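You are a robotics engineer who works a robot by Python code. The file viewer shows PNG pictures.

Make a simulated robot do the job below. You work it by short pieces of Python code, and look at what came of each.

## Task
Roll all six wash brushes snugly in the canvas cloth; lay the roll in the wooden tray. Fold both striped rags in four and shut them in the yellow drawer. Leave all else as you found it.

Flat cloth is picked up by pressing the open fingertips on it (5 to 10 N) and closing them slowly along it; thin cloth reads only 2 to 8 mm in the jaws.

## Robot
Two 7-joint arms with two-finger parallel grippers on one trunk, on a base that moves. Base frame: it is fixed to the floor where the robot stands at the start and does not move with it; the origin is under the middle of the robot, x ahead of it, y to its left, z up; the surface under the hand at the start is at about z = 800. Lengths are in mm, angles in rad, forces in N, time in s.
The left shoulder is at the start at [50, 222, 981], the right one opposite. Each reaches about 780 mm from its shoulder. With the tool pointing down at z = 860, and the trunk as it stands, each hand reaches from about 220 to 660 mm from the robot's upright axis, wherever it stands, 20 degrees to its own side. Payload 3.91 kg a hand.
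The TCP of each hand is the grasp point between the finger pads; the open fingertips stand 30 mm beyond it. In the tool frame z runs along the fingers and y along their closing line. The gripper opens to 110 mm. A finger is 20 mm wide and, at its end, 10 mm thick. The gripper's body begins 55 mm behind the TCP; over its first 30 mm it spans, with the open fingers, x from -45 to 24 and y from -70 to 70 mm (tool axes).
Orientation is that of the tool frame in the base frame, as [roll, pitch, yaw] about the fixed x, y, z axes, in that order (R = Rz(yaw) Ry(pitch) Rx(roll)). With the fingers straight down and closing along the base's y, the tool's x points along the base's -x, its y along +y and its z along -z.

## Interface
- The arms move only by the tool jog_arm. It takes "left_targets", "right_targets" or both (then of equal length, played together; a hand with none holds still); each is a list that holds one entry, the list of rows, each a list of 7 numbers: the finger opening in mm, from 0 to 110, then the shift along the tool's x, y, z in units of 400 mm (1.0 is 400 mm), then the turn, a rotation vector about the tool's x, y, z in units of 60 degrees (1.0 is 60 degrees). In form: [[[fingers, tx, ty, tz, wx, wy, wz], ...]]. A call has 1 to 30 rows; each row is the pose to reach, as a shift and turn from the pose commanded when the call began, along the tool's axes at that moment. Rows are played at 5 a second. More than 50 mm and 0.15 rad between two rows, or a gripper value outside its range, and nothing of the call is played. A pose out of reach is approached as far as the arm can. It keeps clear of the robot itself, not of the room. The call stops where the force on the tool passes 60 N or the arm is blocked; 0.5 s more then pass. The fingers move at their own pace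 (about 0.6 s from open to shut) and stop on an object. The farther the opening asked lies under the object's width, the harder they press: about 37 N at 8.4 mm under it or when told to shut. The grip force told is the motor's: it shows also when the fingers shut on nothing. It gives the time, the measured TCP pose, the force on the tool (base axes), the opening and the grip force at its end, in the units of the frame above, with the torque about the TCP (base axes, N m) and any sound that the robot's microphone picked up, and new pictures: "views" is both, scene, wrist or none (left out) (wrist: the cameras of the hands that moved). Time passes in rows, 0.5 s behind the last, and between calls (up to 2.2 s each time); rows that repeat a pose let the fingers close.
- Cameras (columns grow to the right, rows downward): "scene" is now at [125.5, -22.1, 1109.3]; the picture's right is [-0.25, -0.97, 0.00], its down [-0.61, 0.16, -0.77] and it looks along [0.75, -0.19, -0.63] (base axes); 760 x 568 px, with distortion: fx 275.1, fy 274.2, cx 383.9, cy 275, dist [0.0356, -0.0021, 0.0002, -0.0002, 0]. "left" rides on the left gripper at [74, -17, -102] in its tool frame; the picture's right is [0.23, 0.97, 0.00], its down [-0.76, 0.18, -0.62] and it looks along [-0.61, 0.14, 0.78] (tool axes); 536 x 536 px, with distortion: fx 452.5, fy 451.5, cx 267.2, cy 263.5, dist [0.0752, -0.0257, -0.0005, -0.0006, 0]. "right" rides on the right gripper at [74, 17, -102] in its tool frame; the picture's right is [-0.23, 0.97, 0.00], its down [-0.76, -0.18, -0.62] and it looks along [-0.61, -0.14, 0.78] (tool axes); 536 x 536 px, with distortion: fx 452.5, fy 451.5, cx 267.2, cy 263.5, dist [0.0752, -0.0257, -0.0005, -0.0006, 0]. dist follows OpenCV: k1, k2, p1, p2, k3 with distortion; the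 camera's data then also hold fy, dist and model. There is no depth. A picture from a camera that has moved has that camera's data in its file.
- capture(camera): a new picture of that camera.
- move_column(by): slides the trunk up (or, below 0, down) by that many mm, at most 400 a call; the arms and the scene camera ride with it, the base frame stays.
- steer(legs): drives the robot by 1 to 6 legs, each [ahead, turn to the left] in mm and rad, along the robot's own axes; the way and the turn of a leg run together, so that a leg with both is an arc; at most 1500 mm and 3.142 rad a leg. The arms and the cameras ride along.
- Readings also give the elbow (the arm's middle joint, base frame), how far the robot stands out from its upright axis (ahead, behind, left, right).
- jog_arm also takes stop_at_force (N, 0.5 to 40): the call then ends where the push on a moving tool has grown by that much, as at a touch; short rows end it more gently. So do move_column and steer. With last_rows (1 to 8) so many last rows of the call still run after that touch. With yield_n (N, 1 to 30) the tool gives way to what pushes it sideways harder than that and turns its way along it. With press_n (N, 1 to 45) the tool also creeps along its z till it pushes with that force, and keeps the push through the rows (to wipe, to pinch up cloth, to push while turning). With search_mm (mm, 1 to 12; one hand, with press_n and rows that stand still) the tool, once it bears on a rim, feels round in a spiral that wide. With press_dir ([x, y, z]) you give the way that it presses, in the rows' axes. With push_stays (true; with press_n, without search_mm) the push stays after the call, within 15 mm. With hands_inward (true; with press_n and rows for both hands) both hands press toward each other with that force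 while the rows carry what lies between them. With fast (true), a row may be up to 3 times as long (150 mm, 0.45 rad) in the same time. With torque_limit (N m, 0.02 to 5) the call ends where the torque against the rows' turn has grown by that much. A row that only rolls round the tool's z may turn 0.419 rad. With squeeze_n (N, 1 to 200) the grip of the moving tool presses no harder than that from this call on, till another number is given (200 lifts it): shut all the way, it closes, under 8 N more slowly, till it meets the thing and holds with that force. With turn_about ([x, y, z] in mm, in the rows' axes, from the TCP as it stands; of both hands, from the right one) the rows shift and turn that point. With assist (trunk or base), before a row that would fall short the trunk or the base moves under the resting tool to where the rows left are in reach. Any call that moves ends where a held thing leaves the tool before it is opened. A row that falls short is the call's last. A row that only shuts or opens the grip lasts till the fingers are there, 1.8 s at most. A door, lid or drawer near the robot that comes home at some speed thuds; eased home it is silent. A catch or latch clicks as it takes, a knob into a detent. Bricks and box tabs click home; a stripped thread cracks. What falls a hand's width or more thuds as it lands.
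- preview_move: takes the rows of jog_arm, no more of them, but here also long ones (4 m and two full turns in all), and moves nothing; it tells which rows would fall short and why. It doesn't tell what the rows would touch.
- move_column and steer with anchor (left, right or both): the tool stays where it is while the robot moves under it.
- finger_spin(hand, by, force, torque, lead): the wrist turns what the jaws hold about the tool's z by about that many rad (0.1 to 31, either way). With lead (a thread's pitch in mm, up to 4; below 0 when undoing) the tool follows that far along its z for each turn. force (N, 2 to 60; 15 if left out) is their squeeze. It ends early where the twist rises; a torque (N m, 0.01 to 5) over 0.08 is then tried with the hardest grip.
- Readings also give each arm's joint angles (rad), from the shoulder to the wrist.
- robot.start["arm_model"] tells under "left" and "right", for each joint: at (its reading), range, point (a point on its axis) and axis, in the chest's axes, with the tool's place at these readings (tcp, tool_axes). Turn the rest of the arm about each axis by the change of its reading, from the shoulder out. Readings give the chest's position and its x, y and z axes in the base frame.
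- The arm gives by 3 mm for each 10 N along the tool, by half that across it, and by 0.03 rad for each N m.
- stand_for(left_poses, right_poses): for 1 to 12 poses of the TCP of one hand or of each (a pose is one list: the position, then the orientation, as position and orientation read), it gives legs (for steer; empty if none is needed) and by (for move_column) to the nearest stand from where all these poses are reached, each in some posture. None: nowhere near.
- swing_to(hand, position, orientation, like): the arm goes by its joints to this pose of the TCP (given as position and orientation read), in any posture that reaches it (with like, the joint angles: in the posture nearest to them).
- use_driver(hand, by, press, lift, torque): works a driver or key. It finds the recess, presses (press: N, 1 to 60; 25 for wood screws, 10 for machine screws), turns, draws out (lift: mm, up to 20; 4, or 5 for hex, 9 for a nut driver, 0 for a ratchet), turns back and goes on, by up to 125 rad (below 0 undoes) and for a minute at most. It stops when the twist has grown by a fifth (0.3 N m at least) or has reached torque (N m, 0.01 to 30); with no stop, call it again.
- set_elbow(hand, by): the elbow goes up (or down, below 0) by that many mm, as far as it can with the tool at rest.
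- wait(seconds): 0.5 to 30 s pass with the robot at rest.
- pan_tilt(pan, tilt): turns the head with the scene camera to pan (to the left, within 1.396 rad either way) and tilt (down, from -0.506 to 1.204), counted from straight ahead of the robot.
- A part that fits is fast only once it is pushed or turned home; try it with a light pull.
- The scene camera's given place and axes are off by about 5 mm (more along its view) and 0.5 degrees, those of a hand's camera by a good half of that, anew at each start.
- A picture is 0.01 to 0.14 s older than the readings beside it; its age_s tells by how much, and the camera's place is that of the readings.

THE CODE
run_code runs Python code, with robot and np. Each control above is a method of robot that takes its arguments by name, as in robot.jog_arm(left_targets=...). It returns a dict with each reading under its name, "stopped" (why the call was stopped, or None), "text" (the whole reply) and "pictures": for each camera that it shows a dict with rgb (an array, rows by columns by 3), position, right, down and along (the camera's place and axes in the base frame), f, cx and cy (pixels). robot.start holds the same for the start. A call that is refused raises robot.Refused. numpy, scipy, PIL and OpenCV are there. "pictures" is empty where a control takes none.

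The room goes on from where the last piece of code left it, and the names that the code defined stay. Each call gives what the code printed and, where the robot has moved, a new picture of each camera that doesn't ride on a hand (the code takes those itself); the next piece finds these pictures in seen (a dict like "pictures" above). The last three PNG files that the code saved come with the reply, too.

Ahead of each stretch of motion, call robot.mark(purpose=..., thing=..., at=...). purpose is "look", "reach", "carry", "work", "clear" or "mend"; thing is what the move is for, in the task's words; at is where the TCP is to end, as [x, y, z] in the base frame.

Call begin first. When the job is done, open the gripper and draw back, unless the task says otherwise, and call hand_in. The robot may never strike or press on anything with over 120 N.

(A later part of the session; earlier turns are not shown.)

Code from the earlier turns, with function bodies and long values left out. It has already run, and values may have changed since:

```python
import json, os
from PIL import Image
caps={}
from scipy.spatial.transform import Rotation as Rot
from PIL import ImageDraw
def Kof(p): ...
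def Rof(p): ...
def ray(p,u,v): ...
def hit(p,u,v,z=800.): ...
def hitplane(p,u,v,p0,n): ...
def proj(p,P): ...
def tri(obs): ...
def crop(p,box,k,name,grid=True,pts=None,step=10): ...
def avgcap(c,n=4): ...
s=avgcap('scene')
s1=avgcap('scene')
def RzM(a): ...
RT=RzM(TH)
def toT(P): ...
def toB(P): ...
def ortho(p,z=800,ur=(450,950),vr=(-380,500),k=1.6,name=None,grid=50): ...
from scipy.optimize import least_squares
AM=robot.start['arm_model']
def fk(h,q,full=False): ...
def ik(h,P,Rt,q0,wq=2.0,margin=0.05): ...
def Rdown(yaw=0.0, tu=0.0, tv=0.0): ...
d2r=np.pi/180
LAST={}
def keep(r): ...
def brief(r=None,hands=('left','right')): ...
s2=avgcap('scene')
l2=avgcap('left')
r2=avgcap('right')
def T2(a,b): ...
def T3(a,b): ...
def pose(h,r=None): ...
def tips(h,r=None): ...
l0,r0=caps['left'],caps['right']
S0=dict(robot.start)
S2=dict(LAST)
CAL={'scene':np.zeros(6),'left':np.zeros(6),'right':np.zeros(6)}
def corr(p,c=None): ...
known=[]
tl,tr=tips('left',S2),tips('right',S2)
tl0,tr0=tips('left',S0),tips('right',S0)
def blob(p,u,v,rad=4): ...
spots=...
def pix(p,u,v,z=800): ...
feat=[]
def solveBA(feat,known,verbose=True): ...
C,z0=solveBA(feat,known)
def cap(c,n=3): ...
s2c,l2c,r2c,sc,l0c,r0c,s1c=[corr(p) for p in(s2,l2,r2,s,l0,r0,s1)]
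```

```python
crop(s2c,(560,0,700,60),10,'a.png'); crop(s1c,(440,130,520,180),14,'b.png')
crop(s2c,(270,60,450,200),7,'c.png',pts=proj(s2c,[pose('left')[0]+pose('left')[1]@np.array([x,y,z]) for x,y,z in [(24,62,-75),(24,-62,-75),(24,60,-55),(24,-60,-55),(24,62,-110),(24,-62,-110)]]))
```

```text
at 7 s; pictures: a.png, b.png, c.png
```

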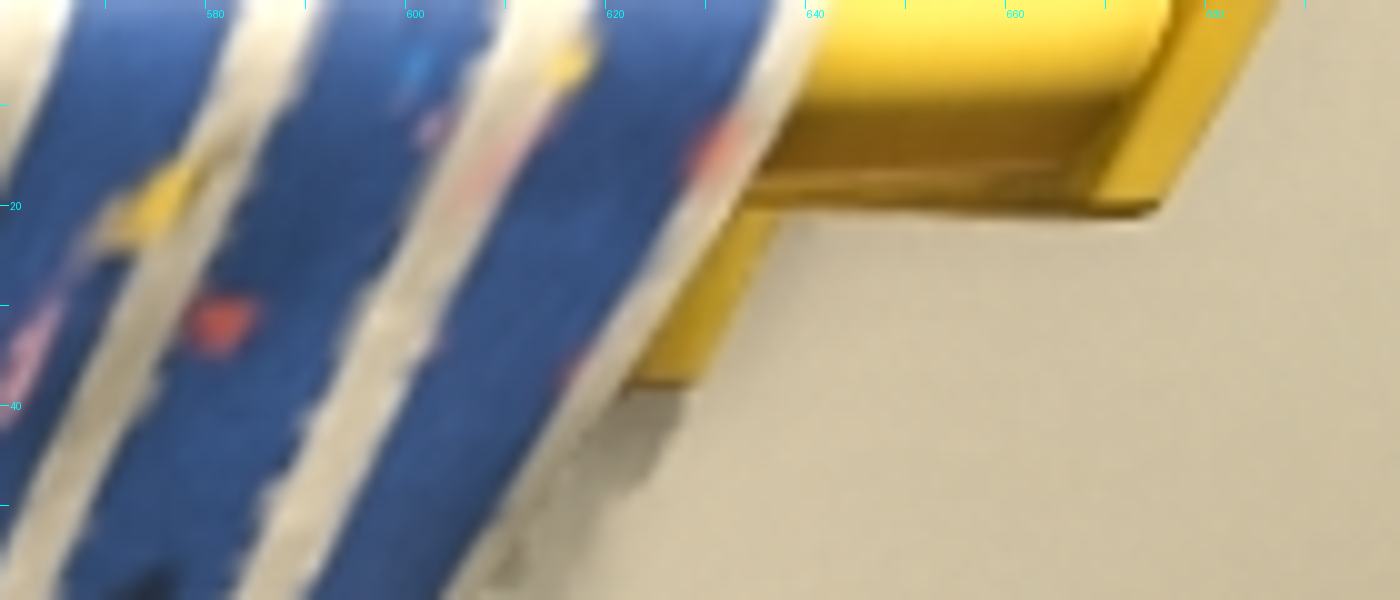

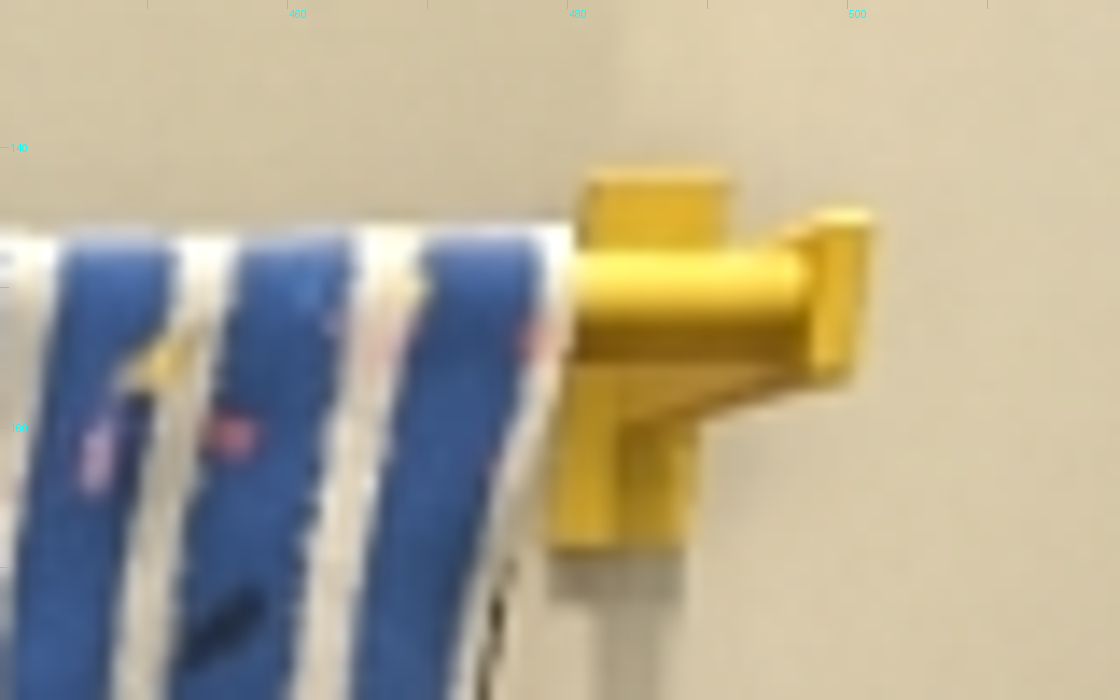

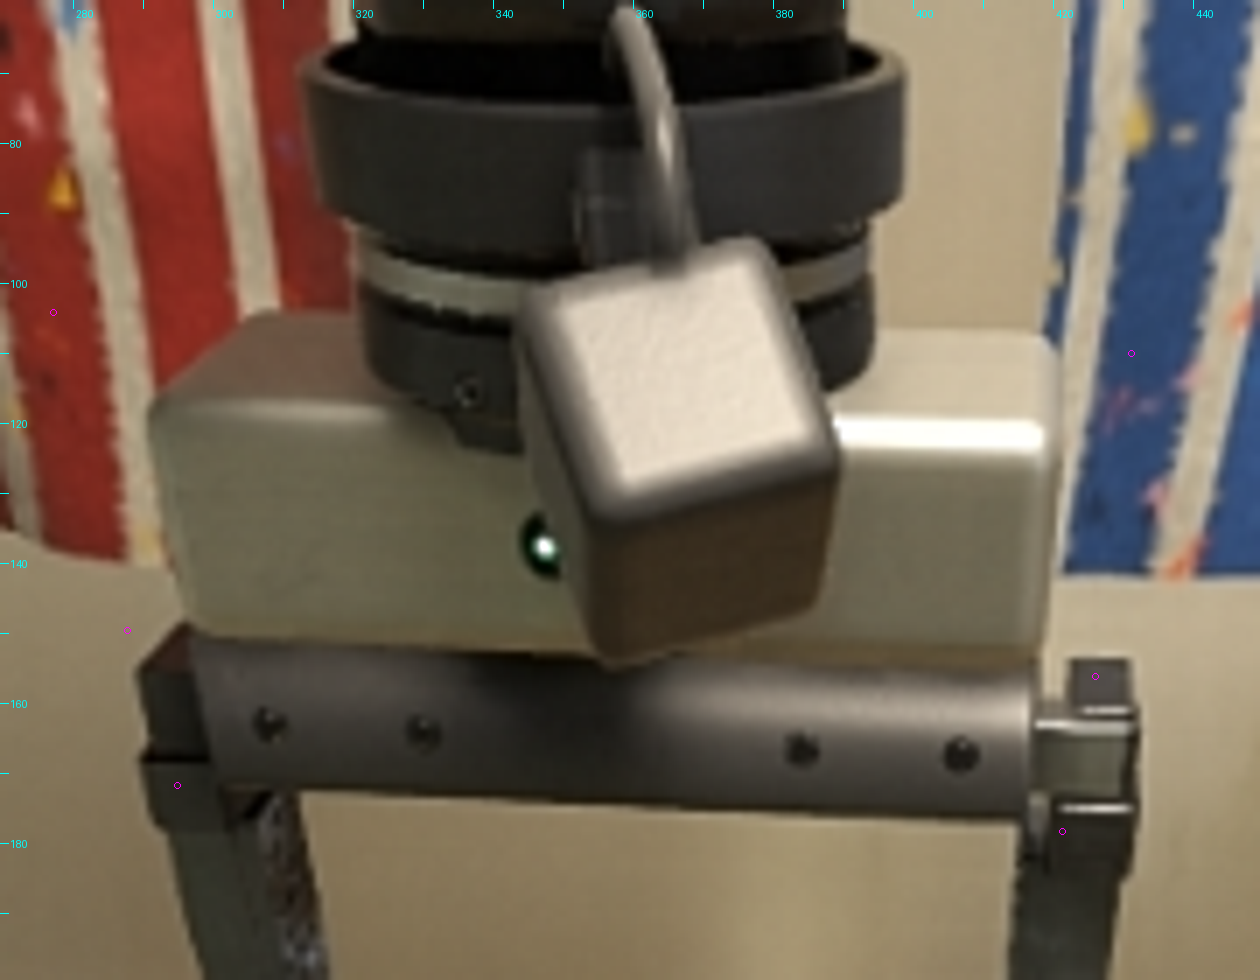

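```python
def TT(*obs):
    X,e=tri(list(obs)); return toT(X).round(1),np.round(e,1)
print('plate BR',TT((s1c,488.3,168.3),(s2c,629,37.3)))
print('shadow corner on wall',TT((s1c,488,172.3),(s2c,623,48.5)))
print('bracket front BR',TT((s1c,500.3,156.3),(s2c,675.3,19.5)))
print('red spot',TT((s1c,456,160.5),(s2c,581.3,31.5)))
print('yellow spot',TT((s1c,451,155.5),(s2c,575,20)))
print('orange spot blue',TT((s1c,442,208),(s2c,528,127.5)))
print('blue BL',TT((s1c,370.5,218.5),(s2c,421,141.5)))
print('yellow spot red',TT((s1c,251,179),(s2c,228.5,69.5)))
for uv in [(300,243),(400,247),(480,251.5)]: print('table back',toT(hit(s2c,*uv,800)).round(1))
for uv in [(300,240),(400,244)]: print('wall shade',toT(hit(s2c,*uv,800)).round(1))
for uv in [(330,358),(330,343)]: print('skirt',toT(hit(sc,*uv,0)).round(1))
ortho(r2c,800,(600,920),(-450,-130),4,'a.png',grid=20)
```

```text
plate BR (array([ 876.8, -258.3, 1189.5]), array([0.3, 0.3]))
shadow corner on wall (array([ 873.9, -256.8, 1179. ]), array([1., 1.]))
bracket front BR (array([ 789.6, -250.5, 1208.4]), array([0.5, 0.5]))
red spot (array([ 791.1, -156. , 1200.7]), array([0.3, 0.3]))
yellow spot (array([ 791.3, -144.3, 1210.7]), array([0.2, 0.2]))
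orange spot blue (array([ 784.7, -131. , 1100. ]), array([0.2, 0.2]))
blue BL (array([ 769. ,   26.9, 1080.3]), array([5.9, 5.9]))
yellow spot red (array([ 782.3,  293.5, 1160.7]), array([0.3, 0.3]))
table back [869.1 298.4 800. ]
table back [876.1  45.1 800. ]
table back [ 875.6 -151.   800. ]
wall shade [881.6 302.3 800. ]
wall shade [888.5  45.7 800. ]
skirt [861.9 247.2   0. ]
skirt [945.1 260.1   0. ]
at 7 s; pictures: a.png
```

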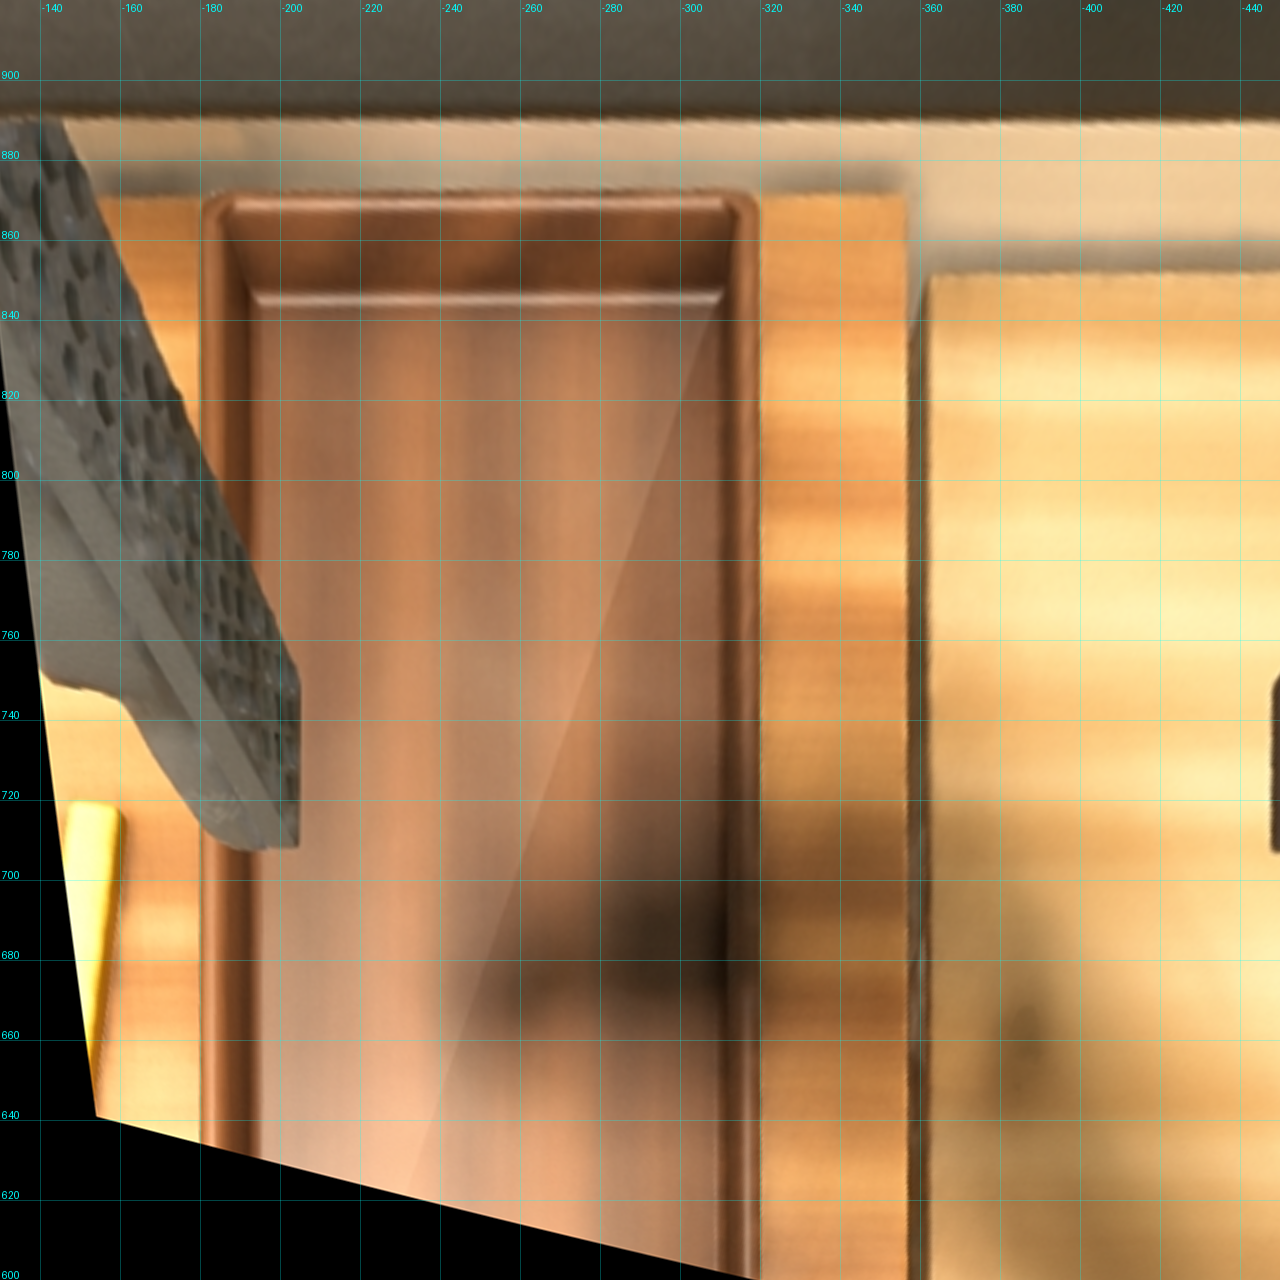

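```python
from scipy.interpolate import PchipInterpolator
CMD={}; OPEN={'left':110.,'right':110.}
def sync(h):
    P,R=pose(h); CMD[h]=(toT(P),RT.T@R)
for h in('left','right'): sync(h)
def tipTCP(tip,R,d=30.):   # TCP for a fingertip-centre place
    return np.array(tip,float)-R[:,2]*d
def dense(start,wps,o0):
    Ps=[start[0]]+[np.array(w[0],float) for w in wps]; Rs=[start[1]]+[w[1] for w in wps]
    Os=[o0]+[w[2] for w in wps]
    V=[None]+[(w[3] if len(w)>3 else None) for w in wps]
    qs=[Rot.from_matrix(R).as_quat() for R in Rs]
    for i in range(1,len(qs)):
        if qs[i]@qs[i-1]<0: qs[i]=-qs[i]
    seg=[max(np.linalg.norm(Ps[i+1]-Ps[i]),200*Rot.from_matrix(Rs[i].T@Rs[i+1]).magnitude(),0.5)**0.75 for i in range(len(wps))]
    t=np.r_[0,np.cumsum(seg)]; tt=np.unique(np.r_[np.linspace(0,t[-1],600),t])
    P=PchipInterpolator(t,np.array(Ps))(tt); Q=Rot.from_quat(PchipInterpolator(t,np.array(qs))(tt))
    idx=np.clip(np.searchsorted(t,tt-1e-9),1,len(wps))
    return P,Q,np.array([Os[i] for i in idx],float),idx,V
def plan(h,wps,v=42.,w=0.135,a=16.,n=None,start=None,o0=None):
    """rows (P,R,opening) in the table frame; waypoint = (P,R,opening on the way there[,speed mm/row])"""
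    P,Q,O,idx,V=dense(start or CMD[h],wps,OPEN[h] if o0 is None else o0)
    dp=np.linalg.norm(np.diff(P,axis=0),axis=1); dr=(Q[:-1].inv()*Q[1:]).magnitude()
    ds=np.maximum(np.maximum(dp,dr*v/w),1e-6)
    vm=np.array([V[i] or v for i in idx],float); vm[0]=min(vm[0],5); vm[-1]=min(vm[-1],2.)
    for i in range(1,len(vm)): vm[i]=min(vm[i],np.sqrt(vm[i-1]**2+2*a*ds[i-1]))
    for i in range(len(vm)-2,-1,-1): vm[i]=min(vm[i],np.sqrt(vm[i+1]**2+2*a*0.7*ds[i]))
    T=np.r_[0,np.cumsum(ds/((vm[1:]+vm[:-1])/2))]; N=max(int(np.ceil(T[-1])),n or 1)
    k=np.interp(np.arange(1,N+1)/N*T[-1],T,np.arange(len(T))); rows=[]
    for x in k:
        i=min(int(x),len(T)-2); f=x-i
        rows.append((P[i]*(1-f)+P[i+1]*f,(Q[i]*Rot.from_rotvec((Q[i].inv()*Q[i+1]).as_rotvec()*f)).as_matrix(),O[i+1]))
    return rows
def rel(h,rows):
    P0,R0=CMD[h]
    return [[[float(o)]+list(map(float,R0.T@(P-P0)/400))+list(map(float,Rot.from_matrix(R0.T@R).as_rotvec()/(np.pi/3))) for P,R,o in rows]]
def hold(h,n=1,o=None,rows=None):
    P,R,oo=(rows[-1] if rows else (*CMD[h],OPEN[h])); return [(P,R,oo if o is None else o)]*n
def pad(left,right):
    d={h:list(r) for h,r in(('left',left),('right',right)) if r}
    N=max(len(r) for r in d.values())
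    return {h:r+[r[-1]]*(N-len(r)) for h,r in d.items()},N
def preview(left=None,right=None):
    d,N=pad(left,right)
    ii=np.unique(np.linspace(0,N-1,min(N,30)).round().astype(int))
    r=robot.preview_move(**{h+'_targets':rel(h,[rows[i] for i in ii]) for h,rows in d.items()}); print(N,'rows:',r['text']); return r
def run(left=None,right=None,quiet=False,**kw):
    d,N=pad(left,right); nc=int(np.ceil(N/30)); cuts=np.linspace(0,N,nc+1).round().astype(int)
    for a,b in zip(cuts[:-1],cuts[1:]):
        r=keep(robot.jog_arm(**{h+'_targets':rel(h,rows[a:b]) for h,rows in d.items()},**kw))
        for h,rows in d.items():
            CMD[h]=rows[b-1][:2]; OPEN[h]=rows[b-1][2]
            P,R=pose(h); e=np.linalg.norm(toT(P)-CMD[h][0]); er=Rot.from_matrix(CMD[h][1].T@RT.T@R).magnitude()
            if r['stopped'] or 'press_n' in kw or e>5 or er>0.04:
                print('  resync',h,round(e,1),round(er,3)); sync(h)
        extra=[l for l in r['text'].split('\n') if not l.startswith(('time','left_','right_','trunk','robot x','stands','chest','head'))]
        if extra: print('  >>',extra)
        if r['stopped']: break
    if not quiet: brief(r,list(d))
    return r
def mark(p,thing,at): robot.mark(purpose=p,thing=thing,at=[float(x) for x in toB(at).round(1)])
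def both(pl,pr,**kw):
    a=plan('left',pl,**kw); b=plan('right',pr,**kw); n=max(len(a),len(b))
    return plan('left',pl,n=n,**kw),plan('right',pr,n=n,**kw)
# brushes: handle end, bristle tip
BR=dict(green=((534.8,435),(545,234)),blue=((804.5,218),(604,240.5)),orange=((737.5,180),(537,181)),red=((636,406.5),(833,378)),purple=((840.5,295),(832,95)),yellow=((718,-155.5),(518,-131.5)))
def bgeo(n):
    a,b=map(np.array,BR[n]); d=(b-a)/np.linalg.norm(b-a); return (a+b)/2,d,np.arctan2(d[1],d[0])
for n in BR: c,d,y=bgeo(n); print(n,c,np.degrees(y).round(1))
cb,db,yb=bgeo('blue'); cy,dy,yy=bgeo('yellow')
RL=Rdown(yb-np.pi); RR=Rdown(yy-np.pi)
rl,rr=both([((*(cb+[-12,0]),885),RL,34),((*cb,862),RL,34)],[((*(cy+[-4,-8]),895),RR,30),((*cy,862),RR,30)])
preview(rl,rr)
```

```text
green [539.9 334.5] -87.1
blue [704.25 229.25] 173.6
orange [637.25 180.5 ] 179.7
red [734.5  392.25] -8.2
purple [836.25 195.  ] -92.4
yellow [ 618.  -143.5] 173.2
10 rows: every row is in reach
at 7 s; pictures: scene
```

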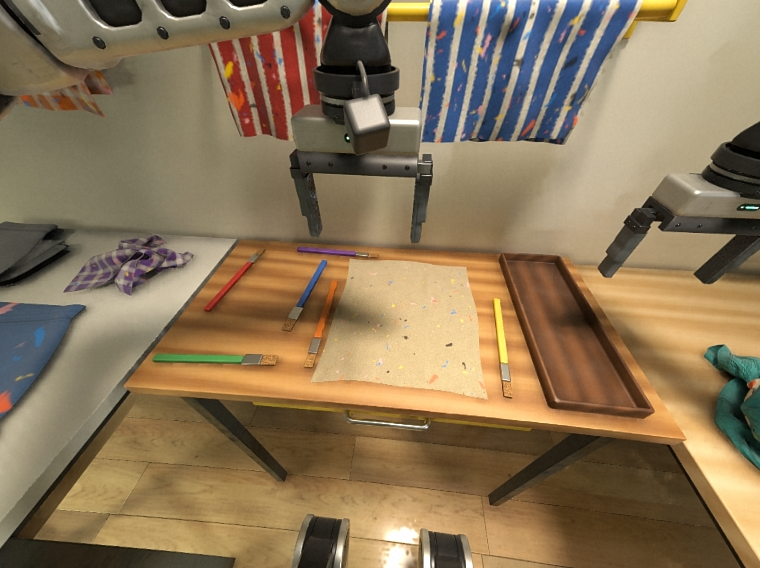

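```python
mark('reach','blue and yellow wash brushes',(*cb,832))
run(rl,rr)
def tipmarks(h,z=None):
    return tips(h)
def show(hs=('left','right'),name='a.png',k=1.5,pts=None):
    ims=[]
    for h in hs:
        p=cap(h); PIC[h]=p; im=Image.fromarray(p['rgb']).resize((int(536*k),int(536*k)),Image.BICUBIC); d=ImageDraw.Draw(im)
        if pts is not None:
            for u,v in proj(p,toB(pts)): d.ellipse([(u+.5)*k-3,(v+.5)*k-3,(u+.5)*k+3,(v+.5)*k+3],outline=(255,0,255))
        ims.append(np.rot90(np.array(im),2))
    Image.fromarray(np.hstack(ims)).save(name)
PIC={}
show(pts=[(*(cb+db*t),807) for t in(-20,0,20,40,60)]+[(*(cy+dy*t),807) for t in(-20,0,20,40,60)])
```

```text
>> ["left joints allow a turn about the tool's z of: [3.665, -2.269]", "right joints allow a turn about the tool's z of: [1.745, -4.189]"]
t 9.3 stopped None base [205.0, -13.5, -0.263] chest z 1100.1 {}
  left T [704.  229.9 861.7] w 34.4 gf 0.1 F [-0.3  0.2  1.6] q [ 1.56  0.66 -1.72  1.49  1.58 -1.42  0.73]
  right T [ 617.7 -143.5  861.9] w 29.4 gf 0.0 F [-1.6 -1.3  1.1] q [-1.04  2.56  0.71  1.89  1.88 -0.94  1.13]
at 9 s; pictures: scene, a.png
```

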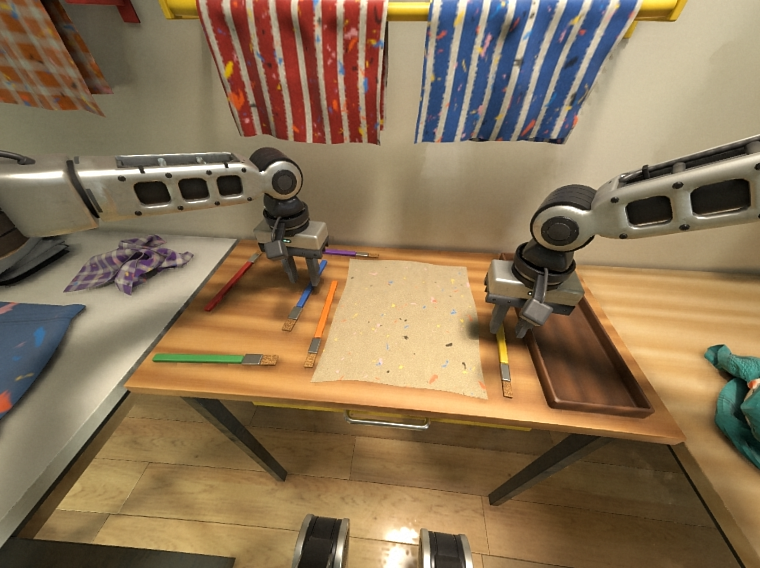

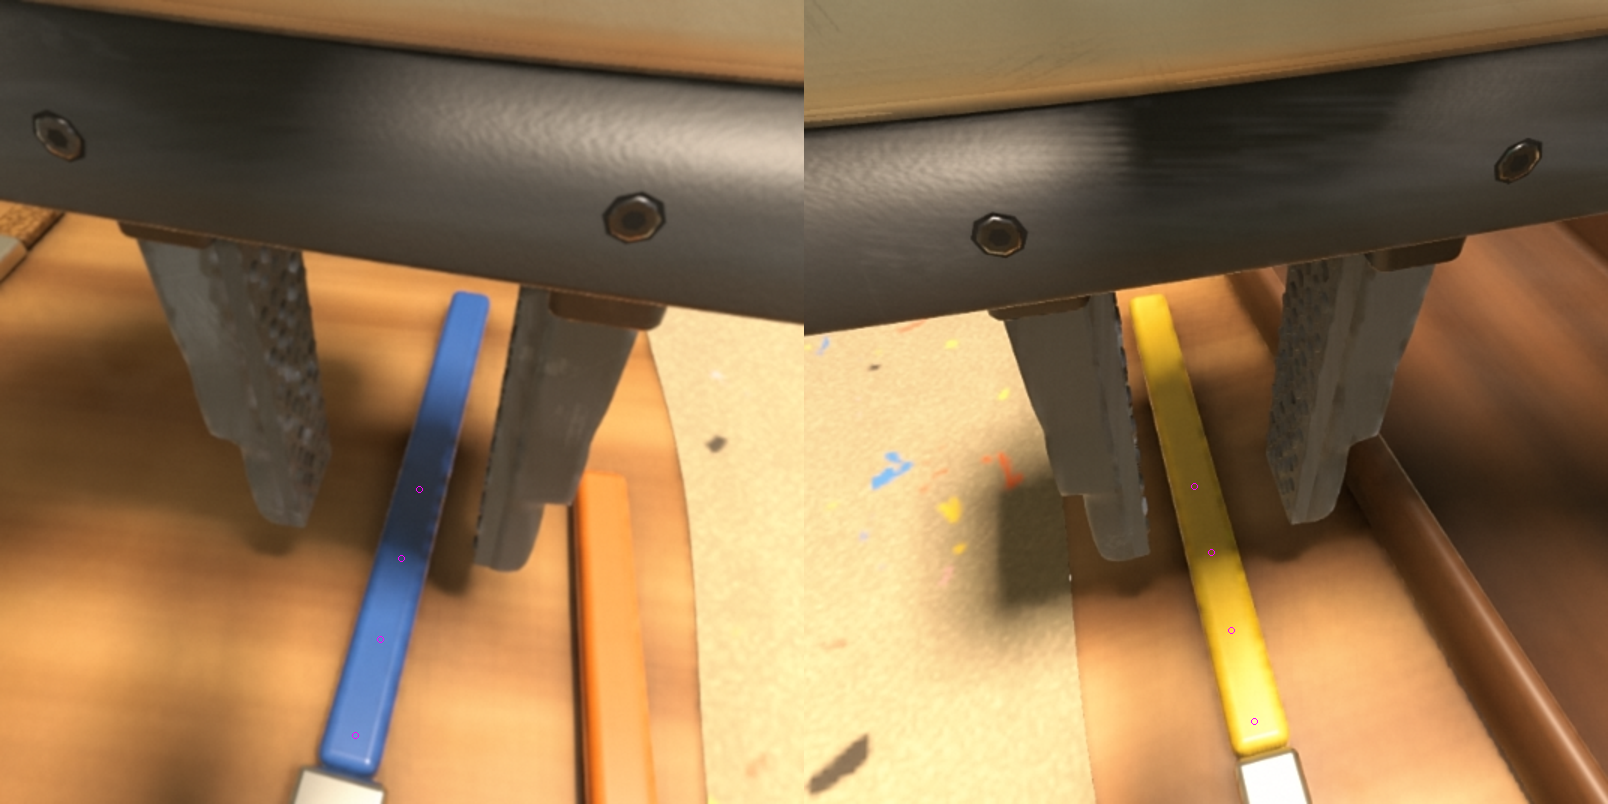

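```python
l3,r3=PIC['left'],PIC['right']
for n,P in dict(blk=(602.7,-52.8),blue=(676.1,-66.4),dot=(719.1,-65.1)).items():
    q=pix(r3,*P,800.5); b=blob(r3,*q,14 if n!='dot' else 6); print(n,q.round(1),b.round(1),TT((r3,*b),(s2c,*pix(s2c,*P,800.5))))
q=pix(l3,755.6,146.2,800.5); b=blob(l3,*q,8); print(q,b,TT((l3,*b),(l2c,*pix(l2c,755.6,146.2,800.5))))
ortho(l3,807,(640,820),(160,270),6,'a.png',grid=10); ortho(l2c,807,(640,820),(160,270),6,'b.png',grid=10)
Image.fromarray(np.hstack([np.array(Image.open(n)) for n in('a.png','b.png')])).save('a.png'); os.remove('b.png')
```

```text
blk [515.9  23.9] [513.9  22.2] (array([602.5, -53. , 800.1]), array([0.4, 0.4]))
blue [482.7 219.9] [479.8 220.1] (array([677.6, -66.9, 798.4]), array([0.1, 0.1]))
dot [491.6 290.3] [488.5 290.5] (array([721.4, -65.7, 798. ]), array([0., 0.]))
[ 59.75790259 242.59993879] [ 57.74012851 239.33258187] (array([754.4, 145.9, 801.1]), array([0.7, 0.7]))
at 9 s; pictures: a.png
```

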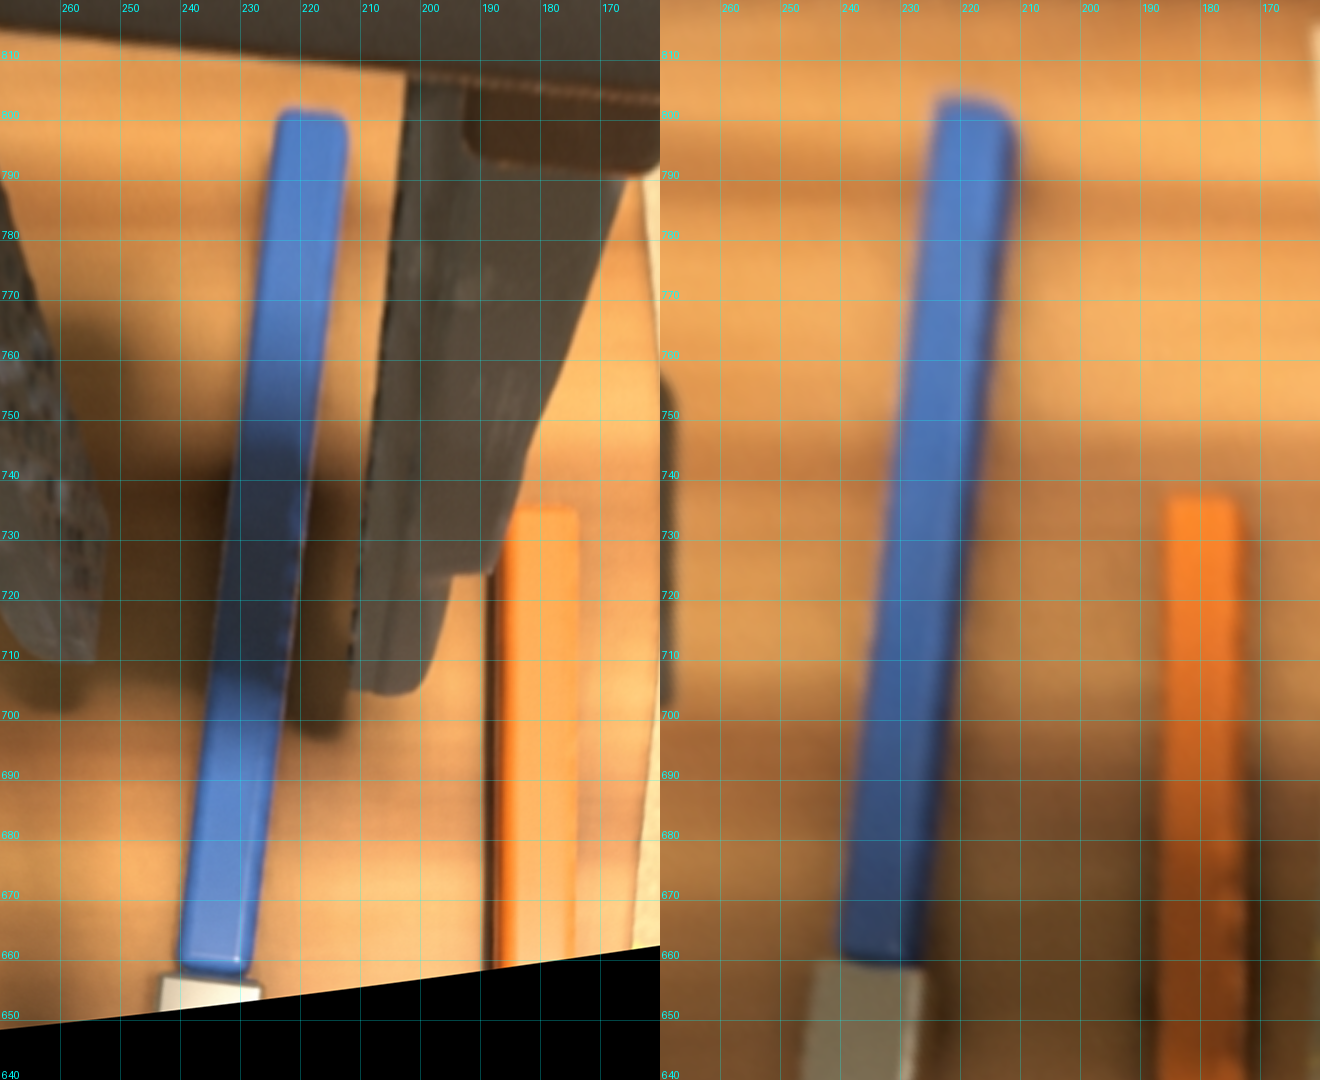

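```python
rl,rr=both([((*cb,832.5),RL,34)],[((*cy,833.3),RR,30)])
run(rl,rr,quiet=True)
run(hold('left',2,0),hold('right',2,0),squeeze_n=15)
U1,U2,VC=626.,641.5,30.
RLp=Rdown(-np.pi/2); RRp=Rdown(np.pi/2)
rl=plan('left',[((cb[0]-3,cb[1]-6,856),Rdown(yb-np.pi-0.05),0),((U1+22,VC+60,868),Rdown(-65*d2r),0),((U1,VC+2,850),RLp,0),((U1,VC,834.5),RLp,0)])
rr=plan('right',[((cy[0],cy[1],868),RR,0),((630,-160,888),Rdown(35*d2r),0),((U2,-170,888),RRp,0)],n=len(rl))
preview(rl,rr)
```

```text
>> ["left joints allow a turn about the tool's z of: [3.665, -2.269]", "right joints allow a turn about the tool's z of: [1.745, -4.189]"]
  >> ["left joints allow a turn about the tool's z of: [3.665, -2.269]", "right joints allow a turn about the tool's z of: [1.745, -4.189]"]
t 11.8 stopped None base [205.0, -13.5, -0.263] chest z 1100.9 {}
  left T [704.  229.1 832.6] w 12.4 gf 12.3 F [1.5 0.2 1.4] q [ 1.51  0.64 -1.74  1.46  1.54 -1.37  0.72]
  right T [ 618.2 -143.2  832.9] w 12.1 gf 13.4 F [-1.3 -0.   1.2] q [-1.14  2.56  0.73  1.87  1.8  -0.92  1.17]
17 rows: every row is in reach
at 12 s; pictures: scene
```

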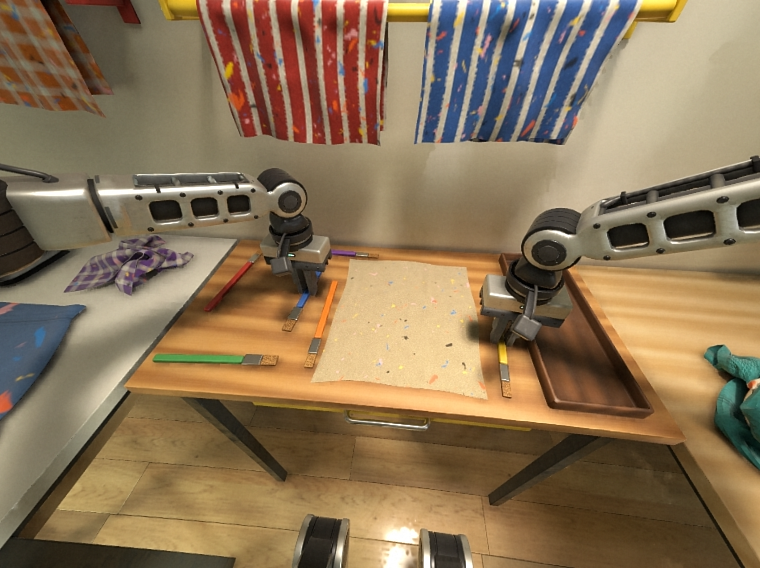

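```python
def run(left=None,right=None,quiet=False,**kw):
    d,N=pad(left,right); nc=int(np.ceil(N/30)); cuts=np.linspace(0,N,nc+1).round().astype(int)
    for a,b in zip(cuts[:-1],cuts[1:]):
        r=keep(robot.jog_arm(**{h+'_targets':rel(h,rows[a:b]) for h,rows in d.items()},**kw))
        for h,rows in d.items():
            CMD[h]=rows[b-1][:2]; OPEN[h]=rows[b-1][2]
            P,R=pose(h); e=np.linalg.norm(toT(P)-CMD[h][0]); er=Rot.from_matrix(CMD[h][1].T@RT.T@R).magnitude()
            if r['stopped'] or 'press_n' in kw or e>5 or er>0.04:
                print('  resync',h,round(e,1),round(er,3)); sync(h)
        extra=[l for l in r['text'].split('\n') if not l.startswith(('time','left_','right_','trunk','robot x','stands','chest','head','left joints','right joints'))]
        if extra: print('  >>',extra)
        if r['stopped']: break
    if not quiet: brief(r,list(d))
    return r
mark('carry','blue wash brush',(U1,VC,834.5))
run(rl,rr); show()
```

```text
t 15.6 stopped None base [205.0, -13.5, -0.263] chest z 1100.0 {}
  left T [626.1  29.9 834.5] w 12.4 gf 12.8 F [-0.9 -0.4  0.3] q [ 1.5   0.2  -1.74  1.54  1.51 -1.39 -0.22]
  right T [ 641.7 -170.   888. ] w 12.1 gf 13.6 F [-1.  -0.4  0.9] q [-1.09  2.44  0.86  1.8   1.87 -1.13 -0.67]
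at 16 s; pictures: scene, a.png
```

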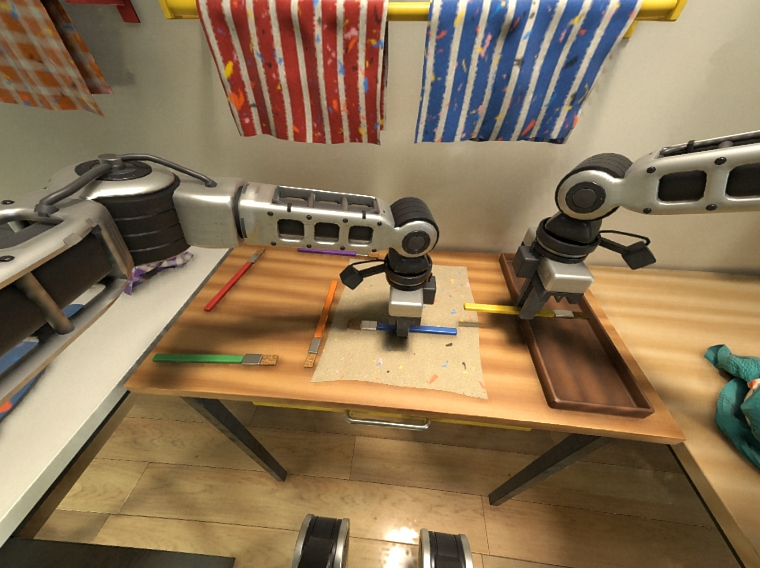

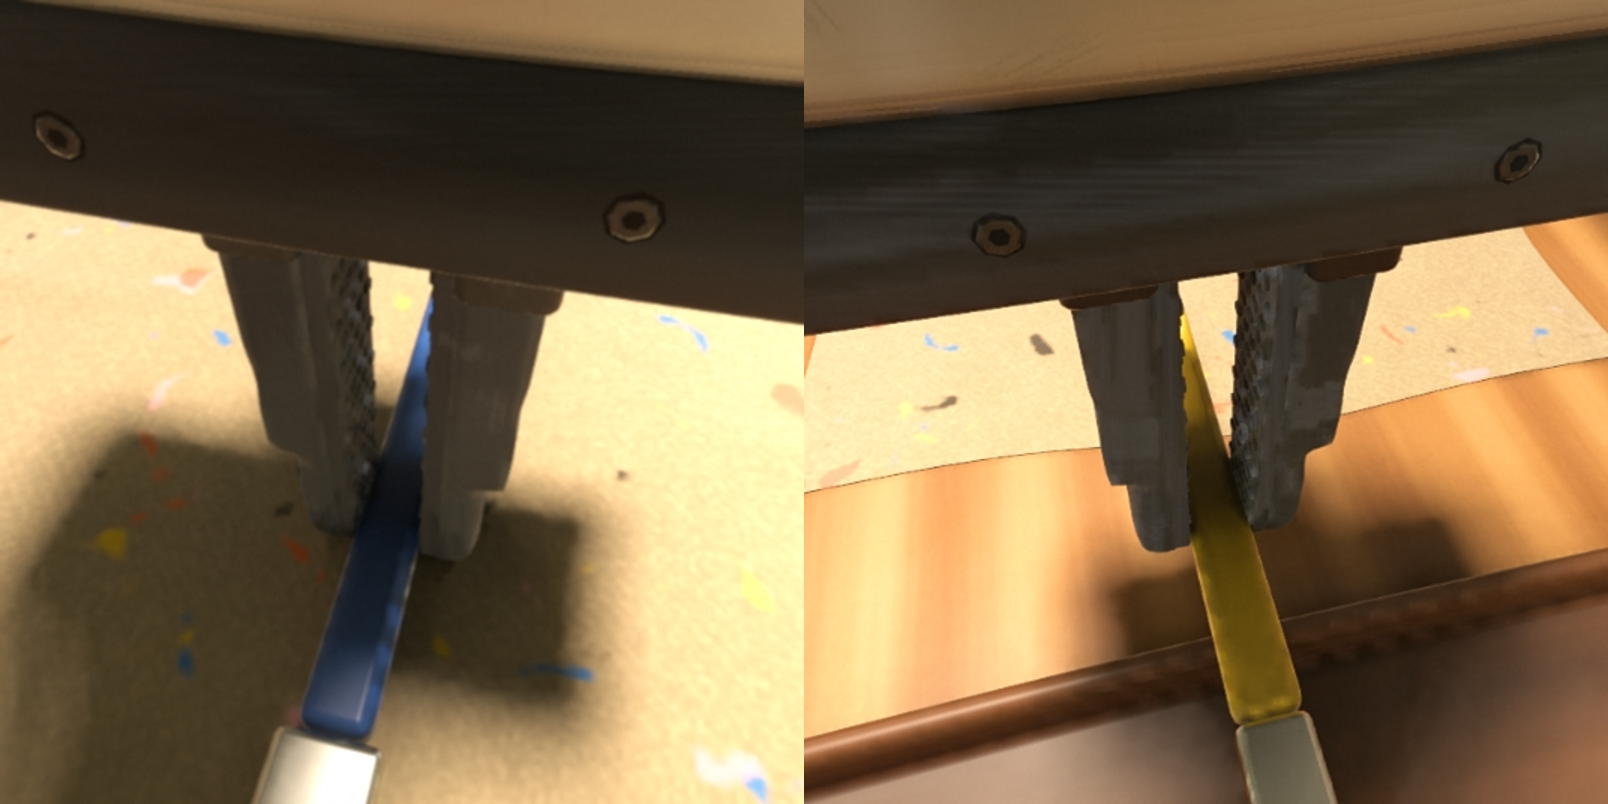

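```python
cg,dg,yg=bgeo('green'); RG=Rdown(yg)
mark('clear','blue wash brush',(U1,VC,850))
run(hold('left',1,24),quiet=True)
rl=plan('left',[((U1,VC+2,852),RLp,24),((590,190,872),RLp,30),((cg[0],cg[1]-3,852),RG,30),((*cg,832.5),RG,30)])
rr=hold('right',2)+plan('right',[((U2,-60,880),RRp,0),((U2,VC-2,860),RRp,0),((U2,VC,841),RRp,0)],n=len(rl)-2)
print([round(a[0][1]-b[0][1]) for a,b in zip(rl,rr)])
mark('carry','yellow wash brush (left hand reaches for the green one)',(U2,VC,841))
run(rl,rr); show()
```

```text
[201, 219, 246, 265, 274, 278, 282, 286, 293, 301, 304, 304]
  resync left 186.6 0.056
  resync right 153.7 0.005
  >> ['right hand out of reach, approached as far as the arm can: row 5 (row 5: joint 1, 2 at its end (1 is at the shoulder); short by 5.0 mm and 0.0 rad)']
t 17.6 stopped None base [205.0, -13.6, -0.263] chest z 1100.1 {}
  left T [597.4 161.3 871.4] w 30.4 gf 0.0 F [ 1.4 -1.8  0.3] q [ 1.6   0.66 -1.74  1.94  1.54 -1.42 -0.29]
  right T [ 640.8 -117.   885.9] w 12.1 gf 13.4 F [-1.9 -1.1  0.8] q [-1.16  2.56  0.94  1.79  1.85 -1.13 -0.54]
at 18 s; pictures: scene, a.png
```

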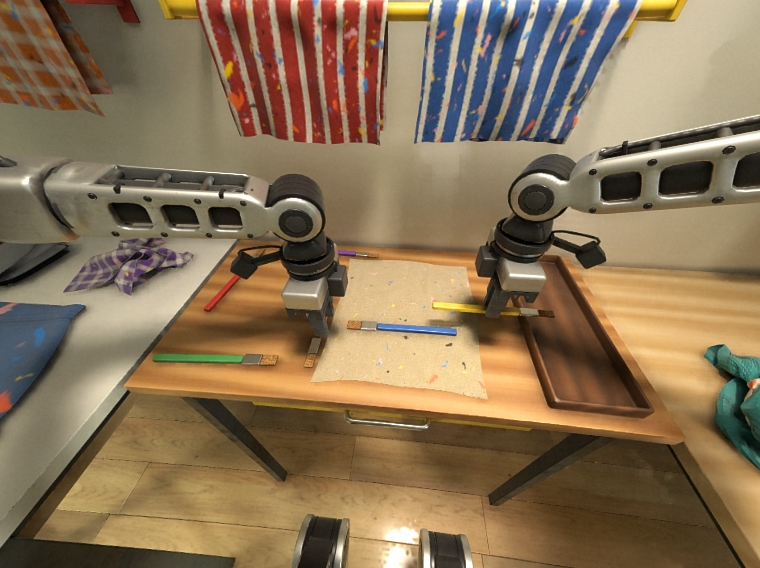

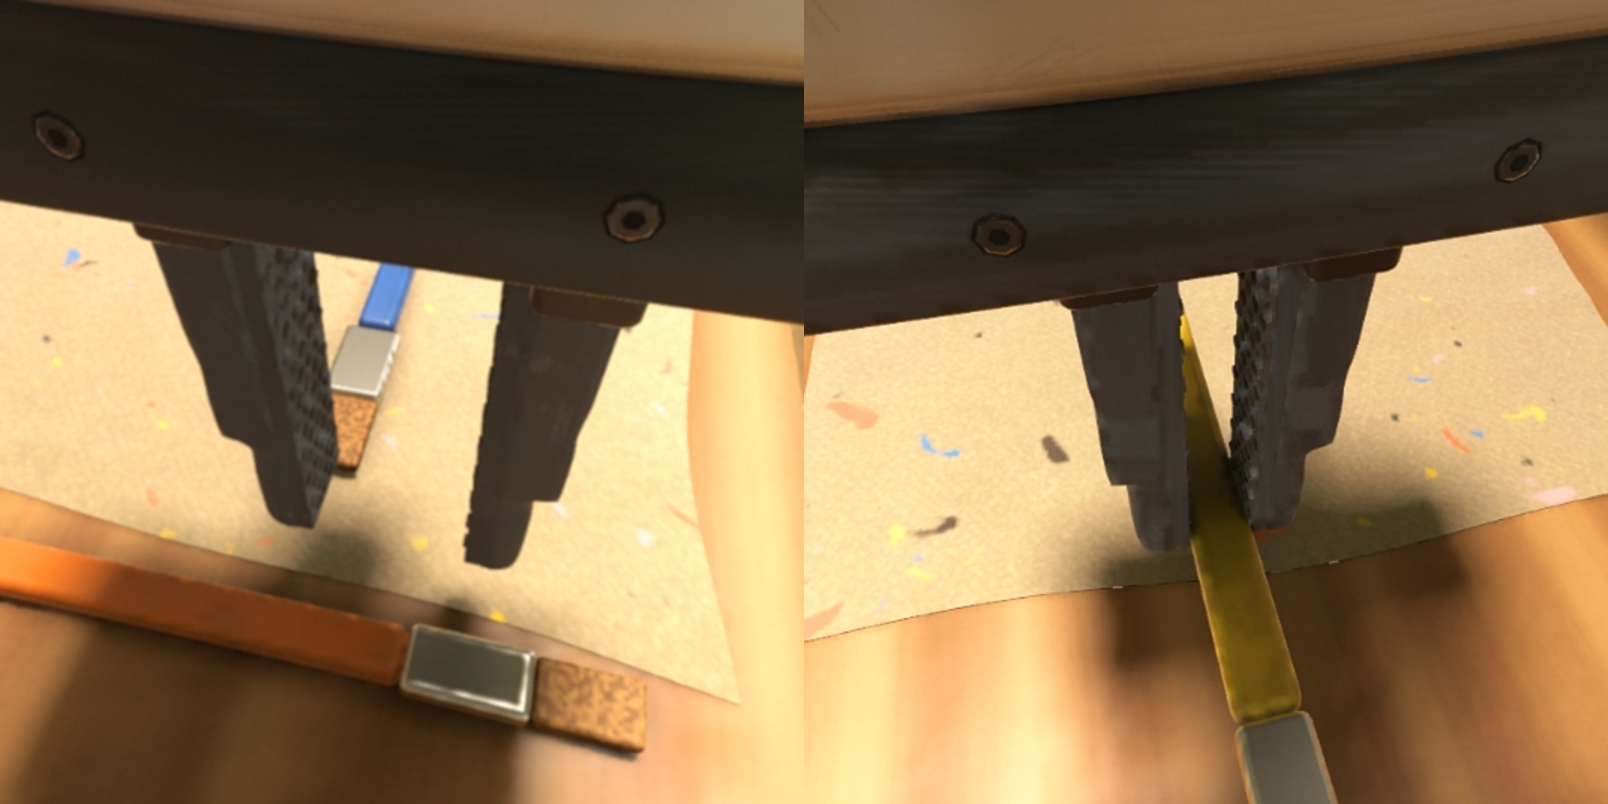

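```python
def chest():
    return np.array(LAST['chest position']),np.array(LAST['chest axes']).T
def c2T(P): c,A=chest(); return toT(np.array(P)@A.T+c)
def T2c(P,R): c,A=chest(); return (toB(P)-c)@A, A.T@RT@R
def fkT(h,q):
    P,R,pts=fk(h,q,True); c,A=chest(); return c2T(P),RT.T@A@R,c2T(pts)
q0=np.array(LAST['right_joint angles']); print(fkT('right',q0)[0],CMD['right'][0])
sols=[]
P,R=T2c([U2-20,-60,930],RRp)
rng=np.random.default_rng(0); rg=np.array(AM['right']['range'])
for i in range(60):
    q,ep,er=ik('right',P,R,rng.uniform(rg[:,0],rg[:,1]),wq=0.5)
    if ep<1 and er<0.01: sols.append(q)
for q in sorted(sols,key=lambda q:(np.sign(q[2]),np.sign(q[4]),q[0])): print(q.round(2),fkT('right',q)[2][3].round())
```

```text
[ 640.79610254 -117.31799054  885.5424574 ] [ 640.79561164 -117.0074959   885.9       ]
[ 1.22  0.47 -1.07  1.81 -1.81  1.96  2.77] [ 507. -304. 1016.]
[ 1.22  0.47 -1.07  1.81 -1.81  1.96  2.77] [ 507. -304. 1016.]
[ 1.67  0.56 -1.63  1.81 -1.49  1.55  2.81] [ 508. -326. 1125.]
[ 2.02  0.48 -2.06  1.81 -1.23  1.23  2.74] [ 497. -305. 1209.]
[ 2.28  0.29 -2.41  1.81 -0.91  0.95  2.57] [ 477. -255. 1276.]
[ 2.33  0.22 -2.5   1.81 -0.8   0.89  2.5 ] [ 471. -237. 1291.]
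[ 2.35  0.2  -2.52  1.81 -0.77  0.87  2.48] [ 469. -232. 1294.]
[ 1.22  0.47 -1.07  1.81  1.33 -1.96 -0.37] [ 507. -304. 1016.]
[ 1.22  0.47 -1.07  1.81  1.33 -1.96 -0.37] [ 507. -304. 1016.]
[ 1.22  0.47 -1.07  1.81  1.33 -1.96 -0.37] [ 507. -304. 1016.]
[ 1.22  0.47 -1.07  1.81  1.33 -1.96 -0.37] [ 507. -304. 1016.]
[ 1.22  0.47 -1.07  1.81  1.33 -1.96 -0.37] [ 507. -304. 1016.]
[ 1.22  0.47 -1.07  1.81  1.33 -1.96 -0.37] [ 507. -304. 1016.]
[ 1.57  0.56 -1.51  1.81  1.59 -1.63 -0.33] [ 510. -326. 1101.]
[ 2.09  0.44 -2.16  1.81  1.98 -1.16 -0.43] [ 493. -295. 1228.]
at 18 s; pictures: none, as the robot has not moved
```

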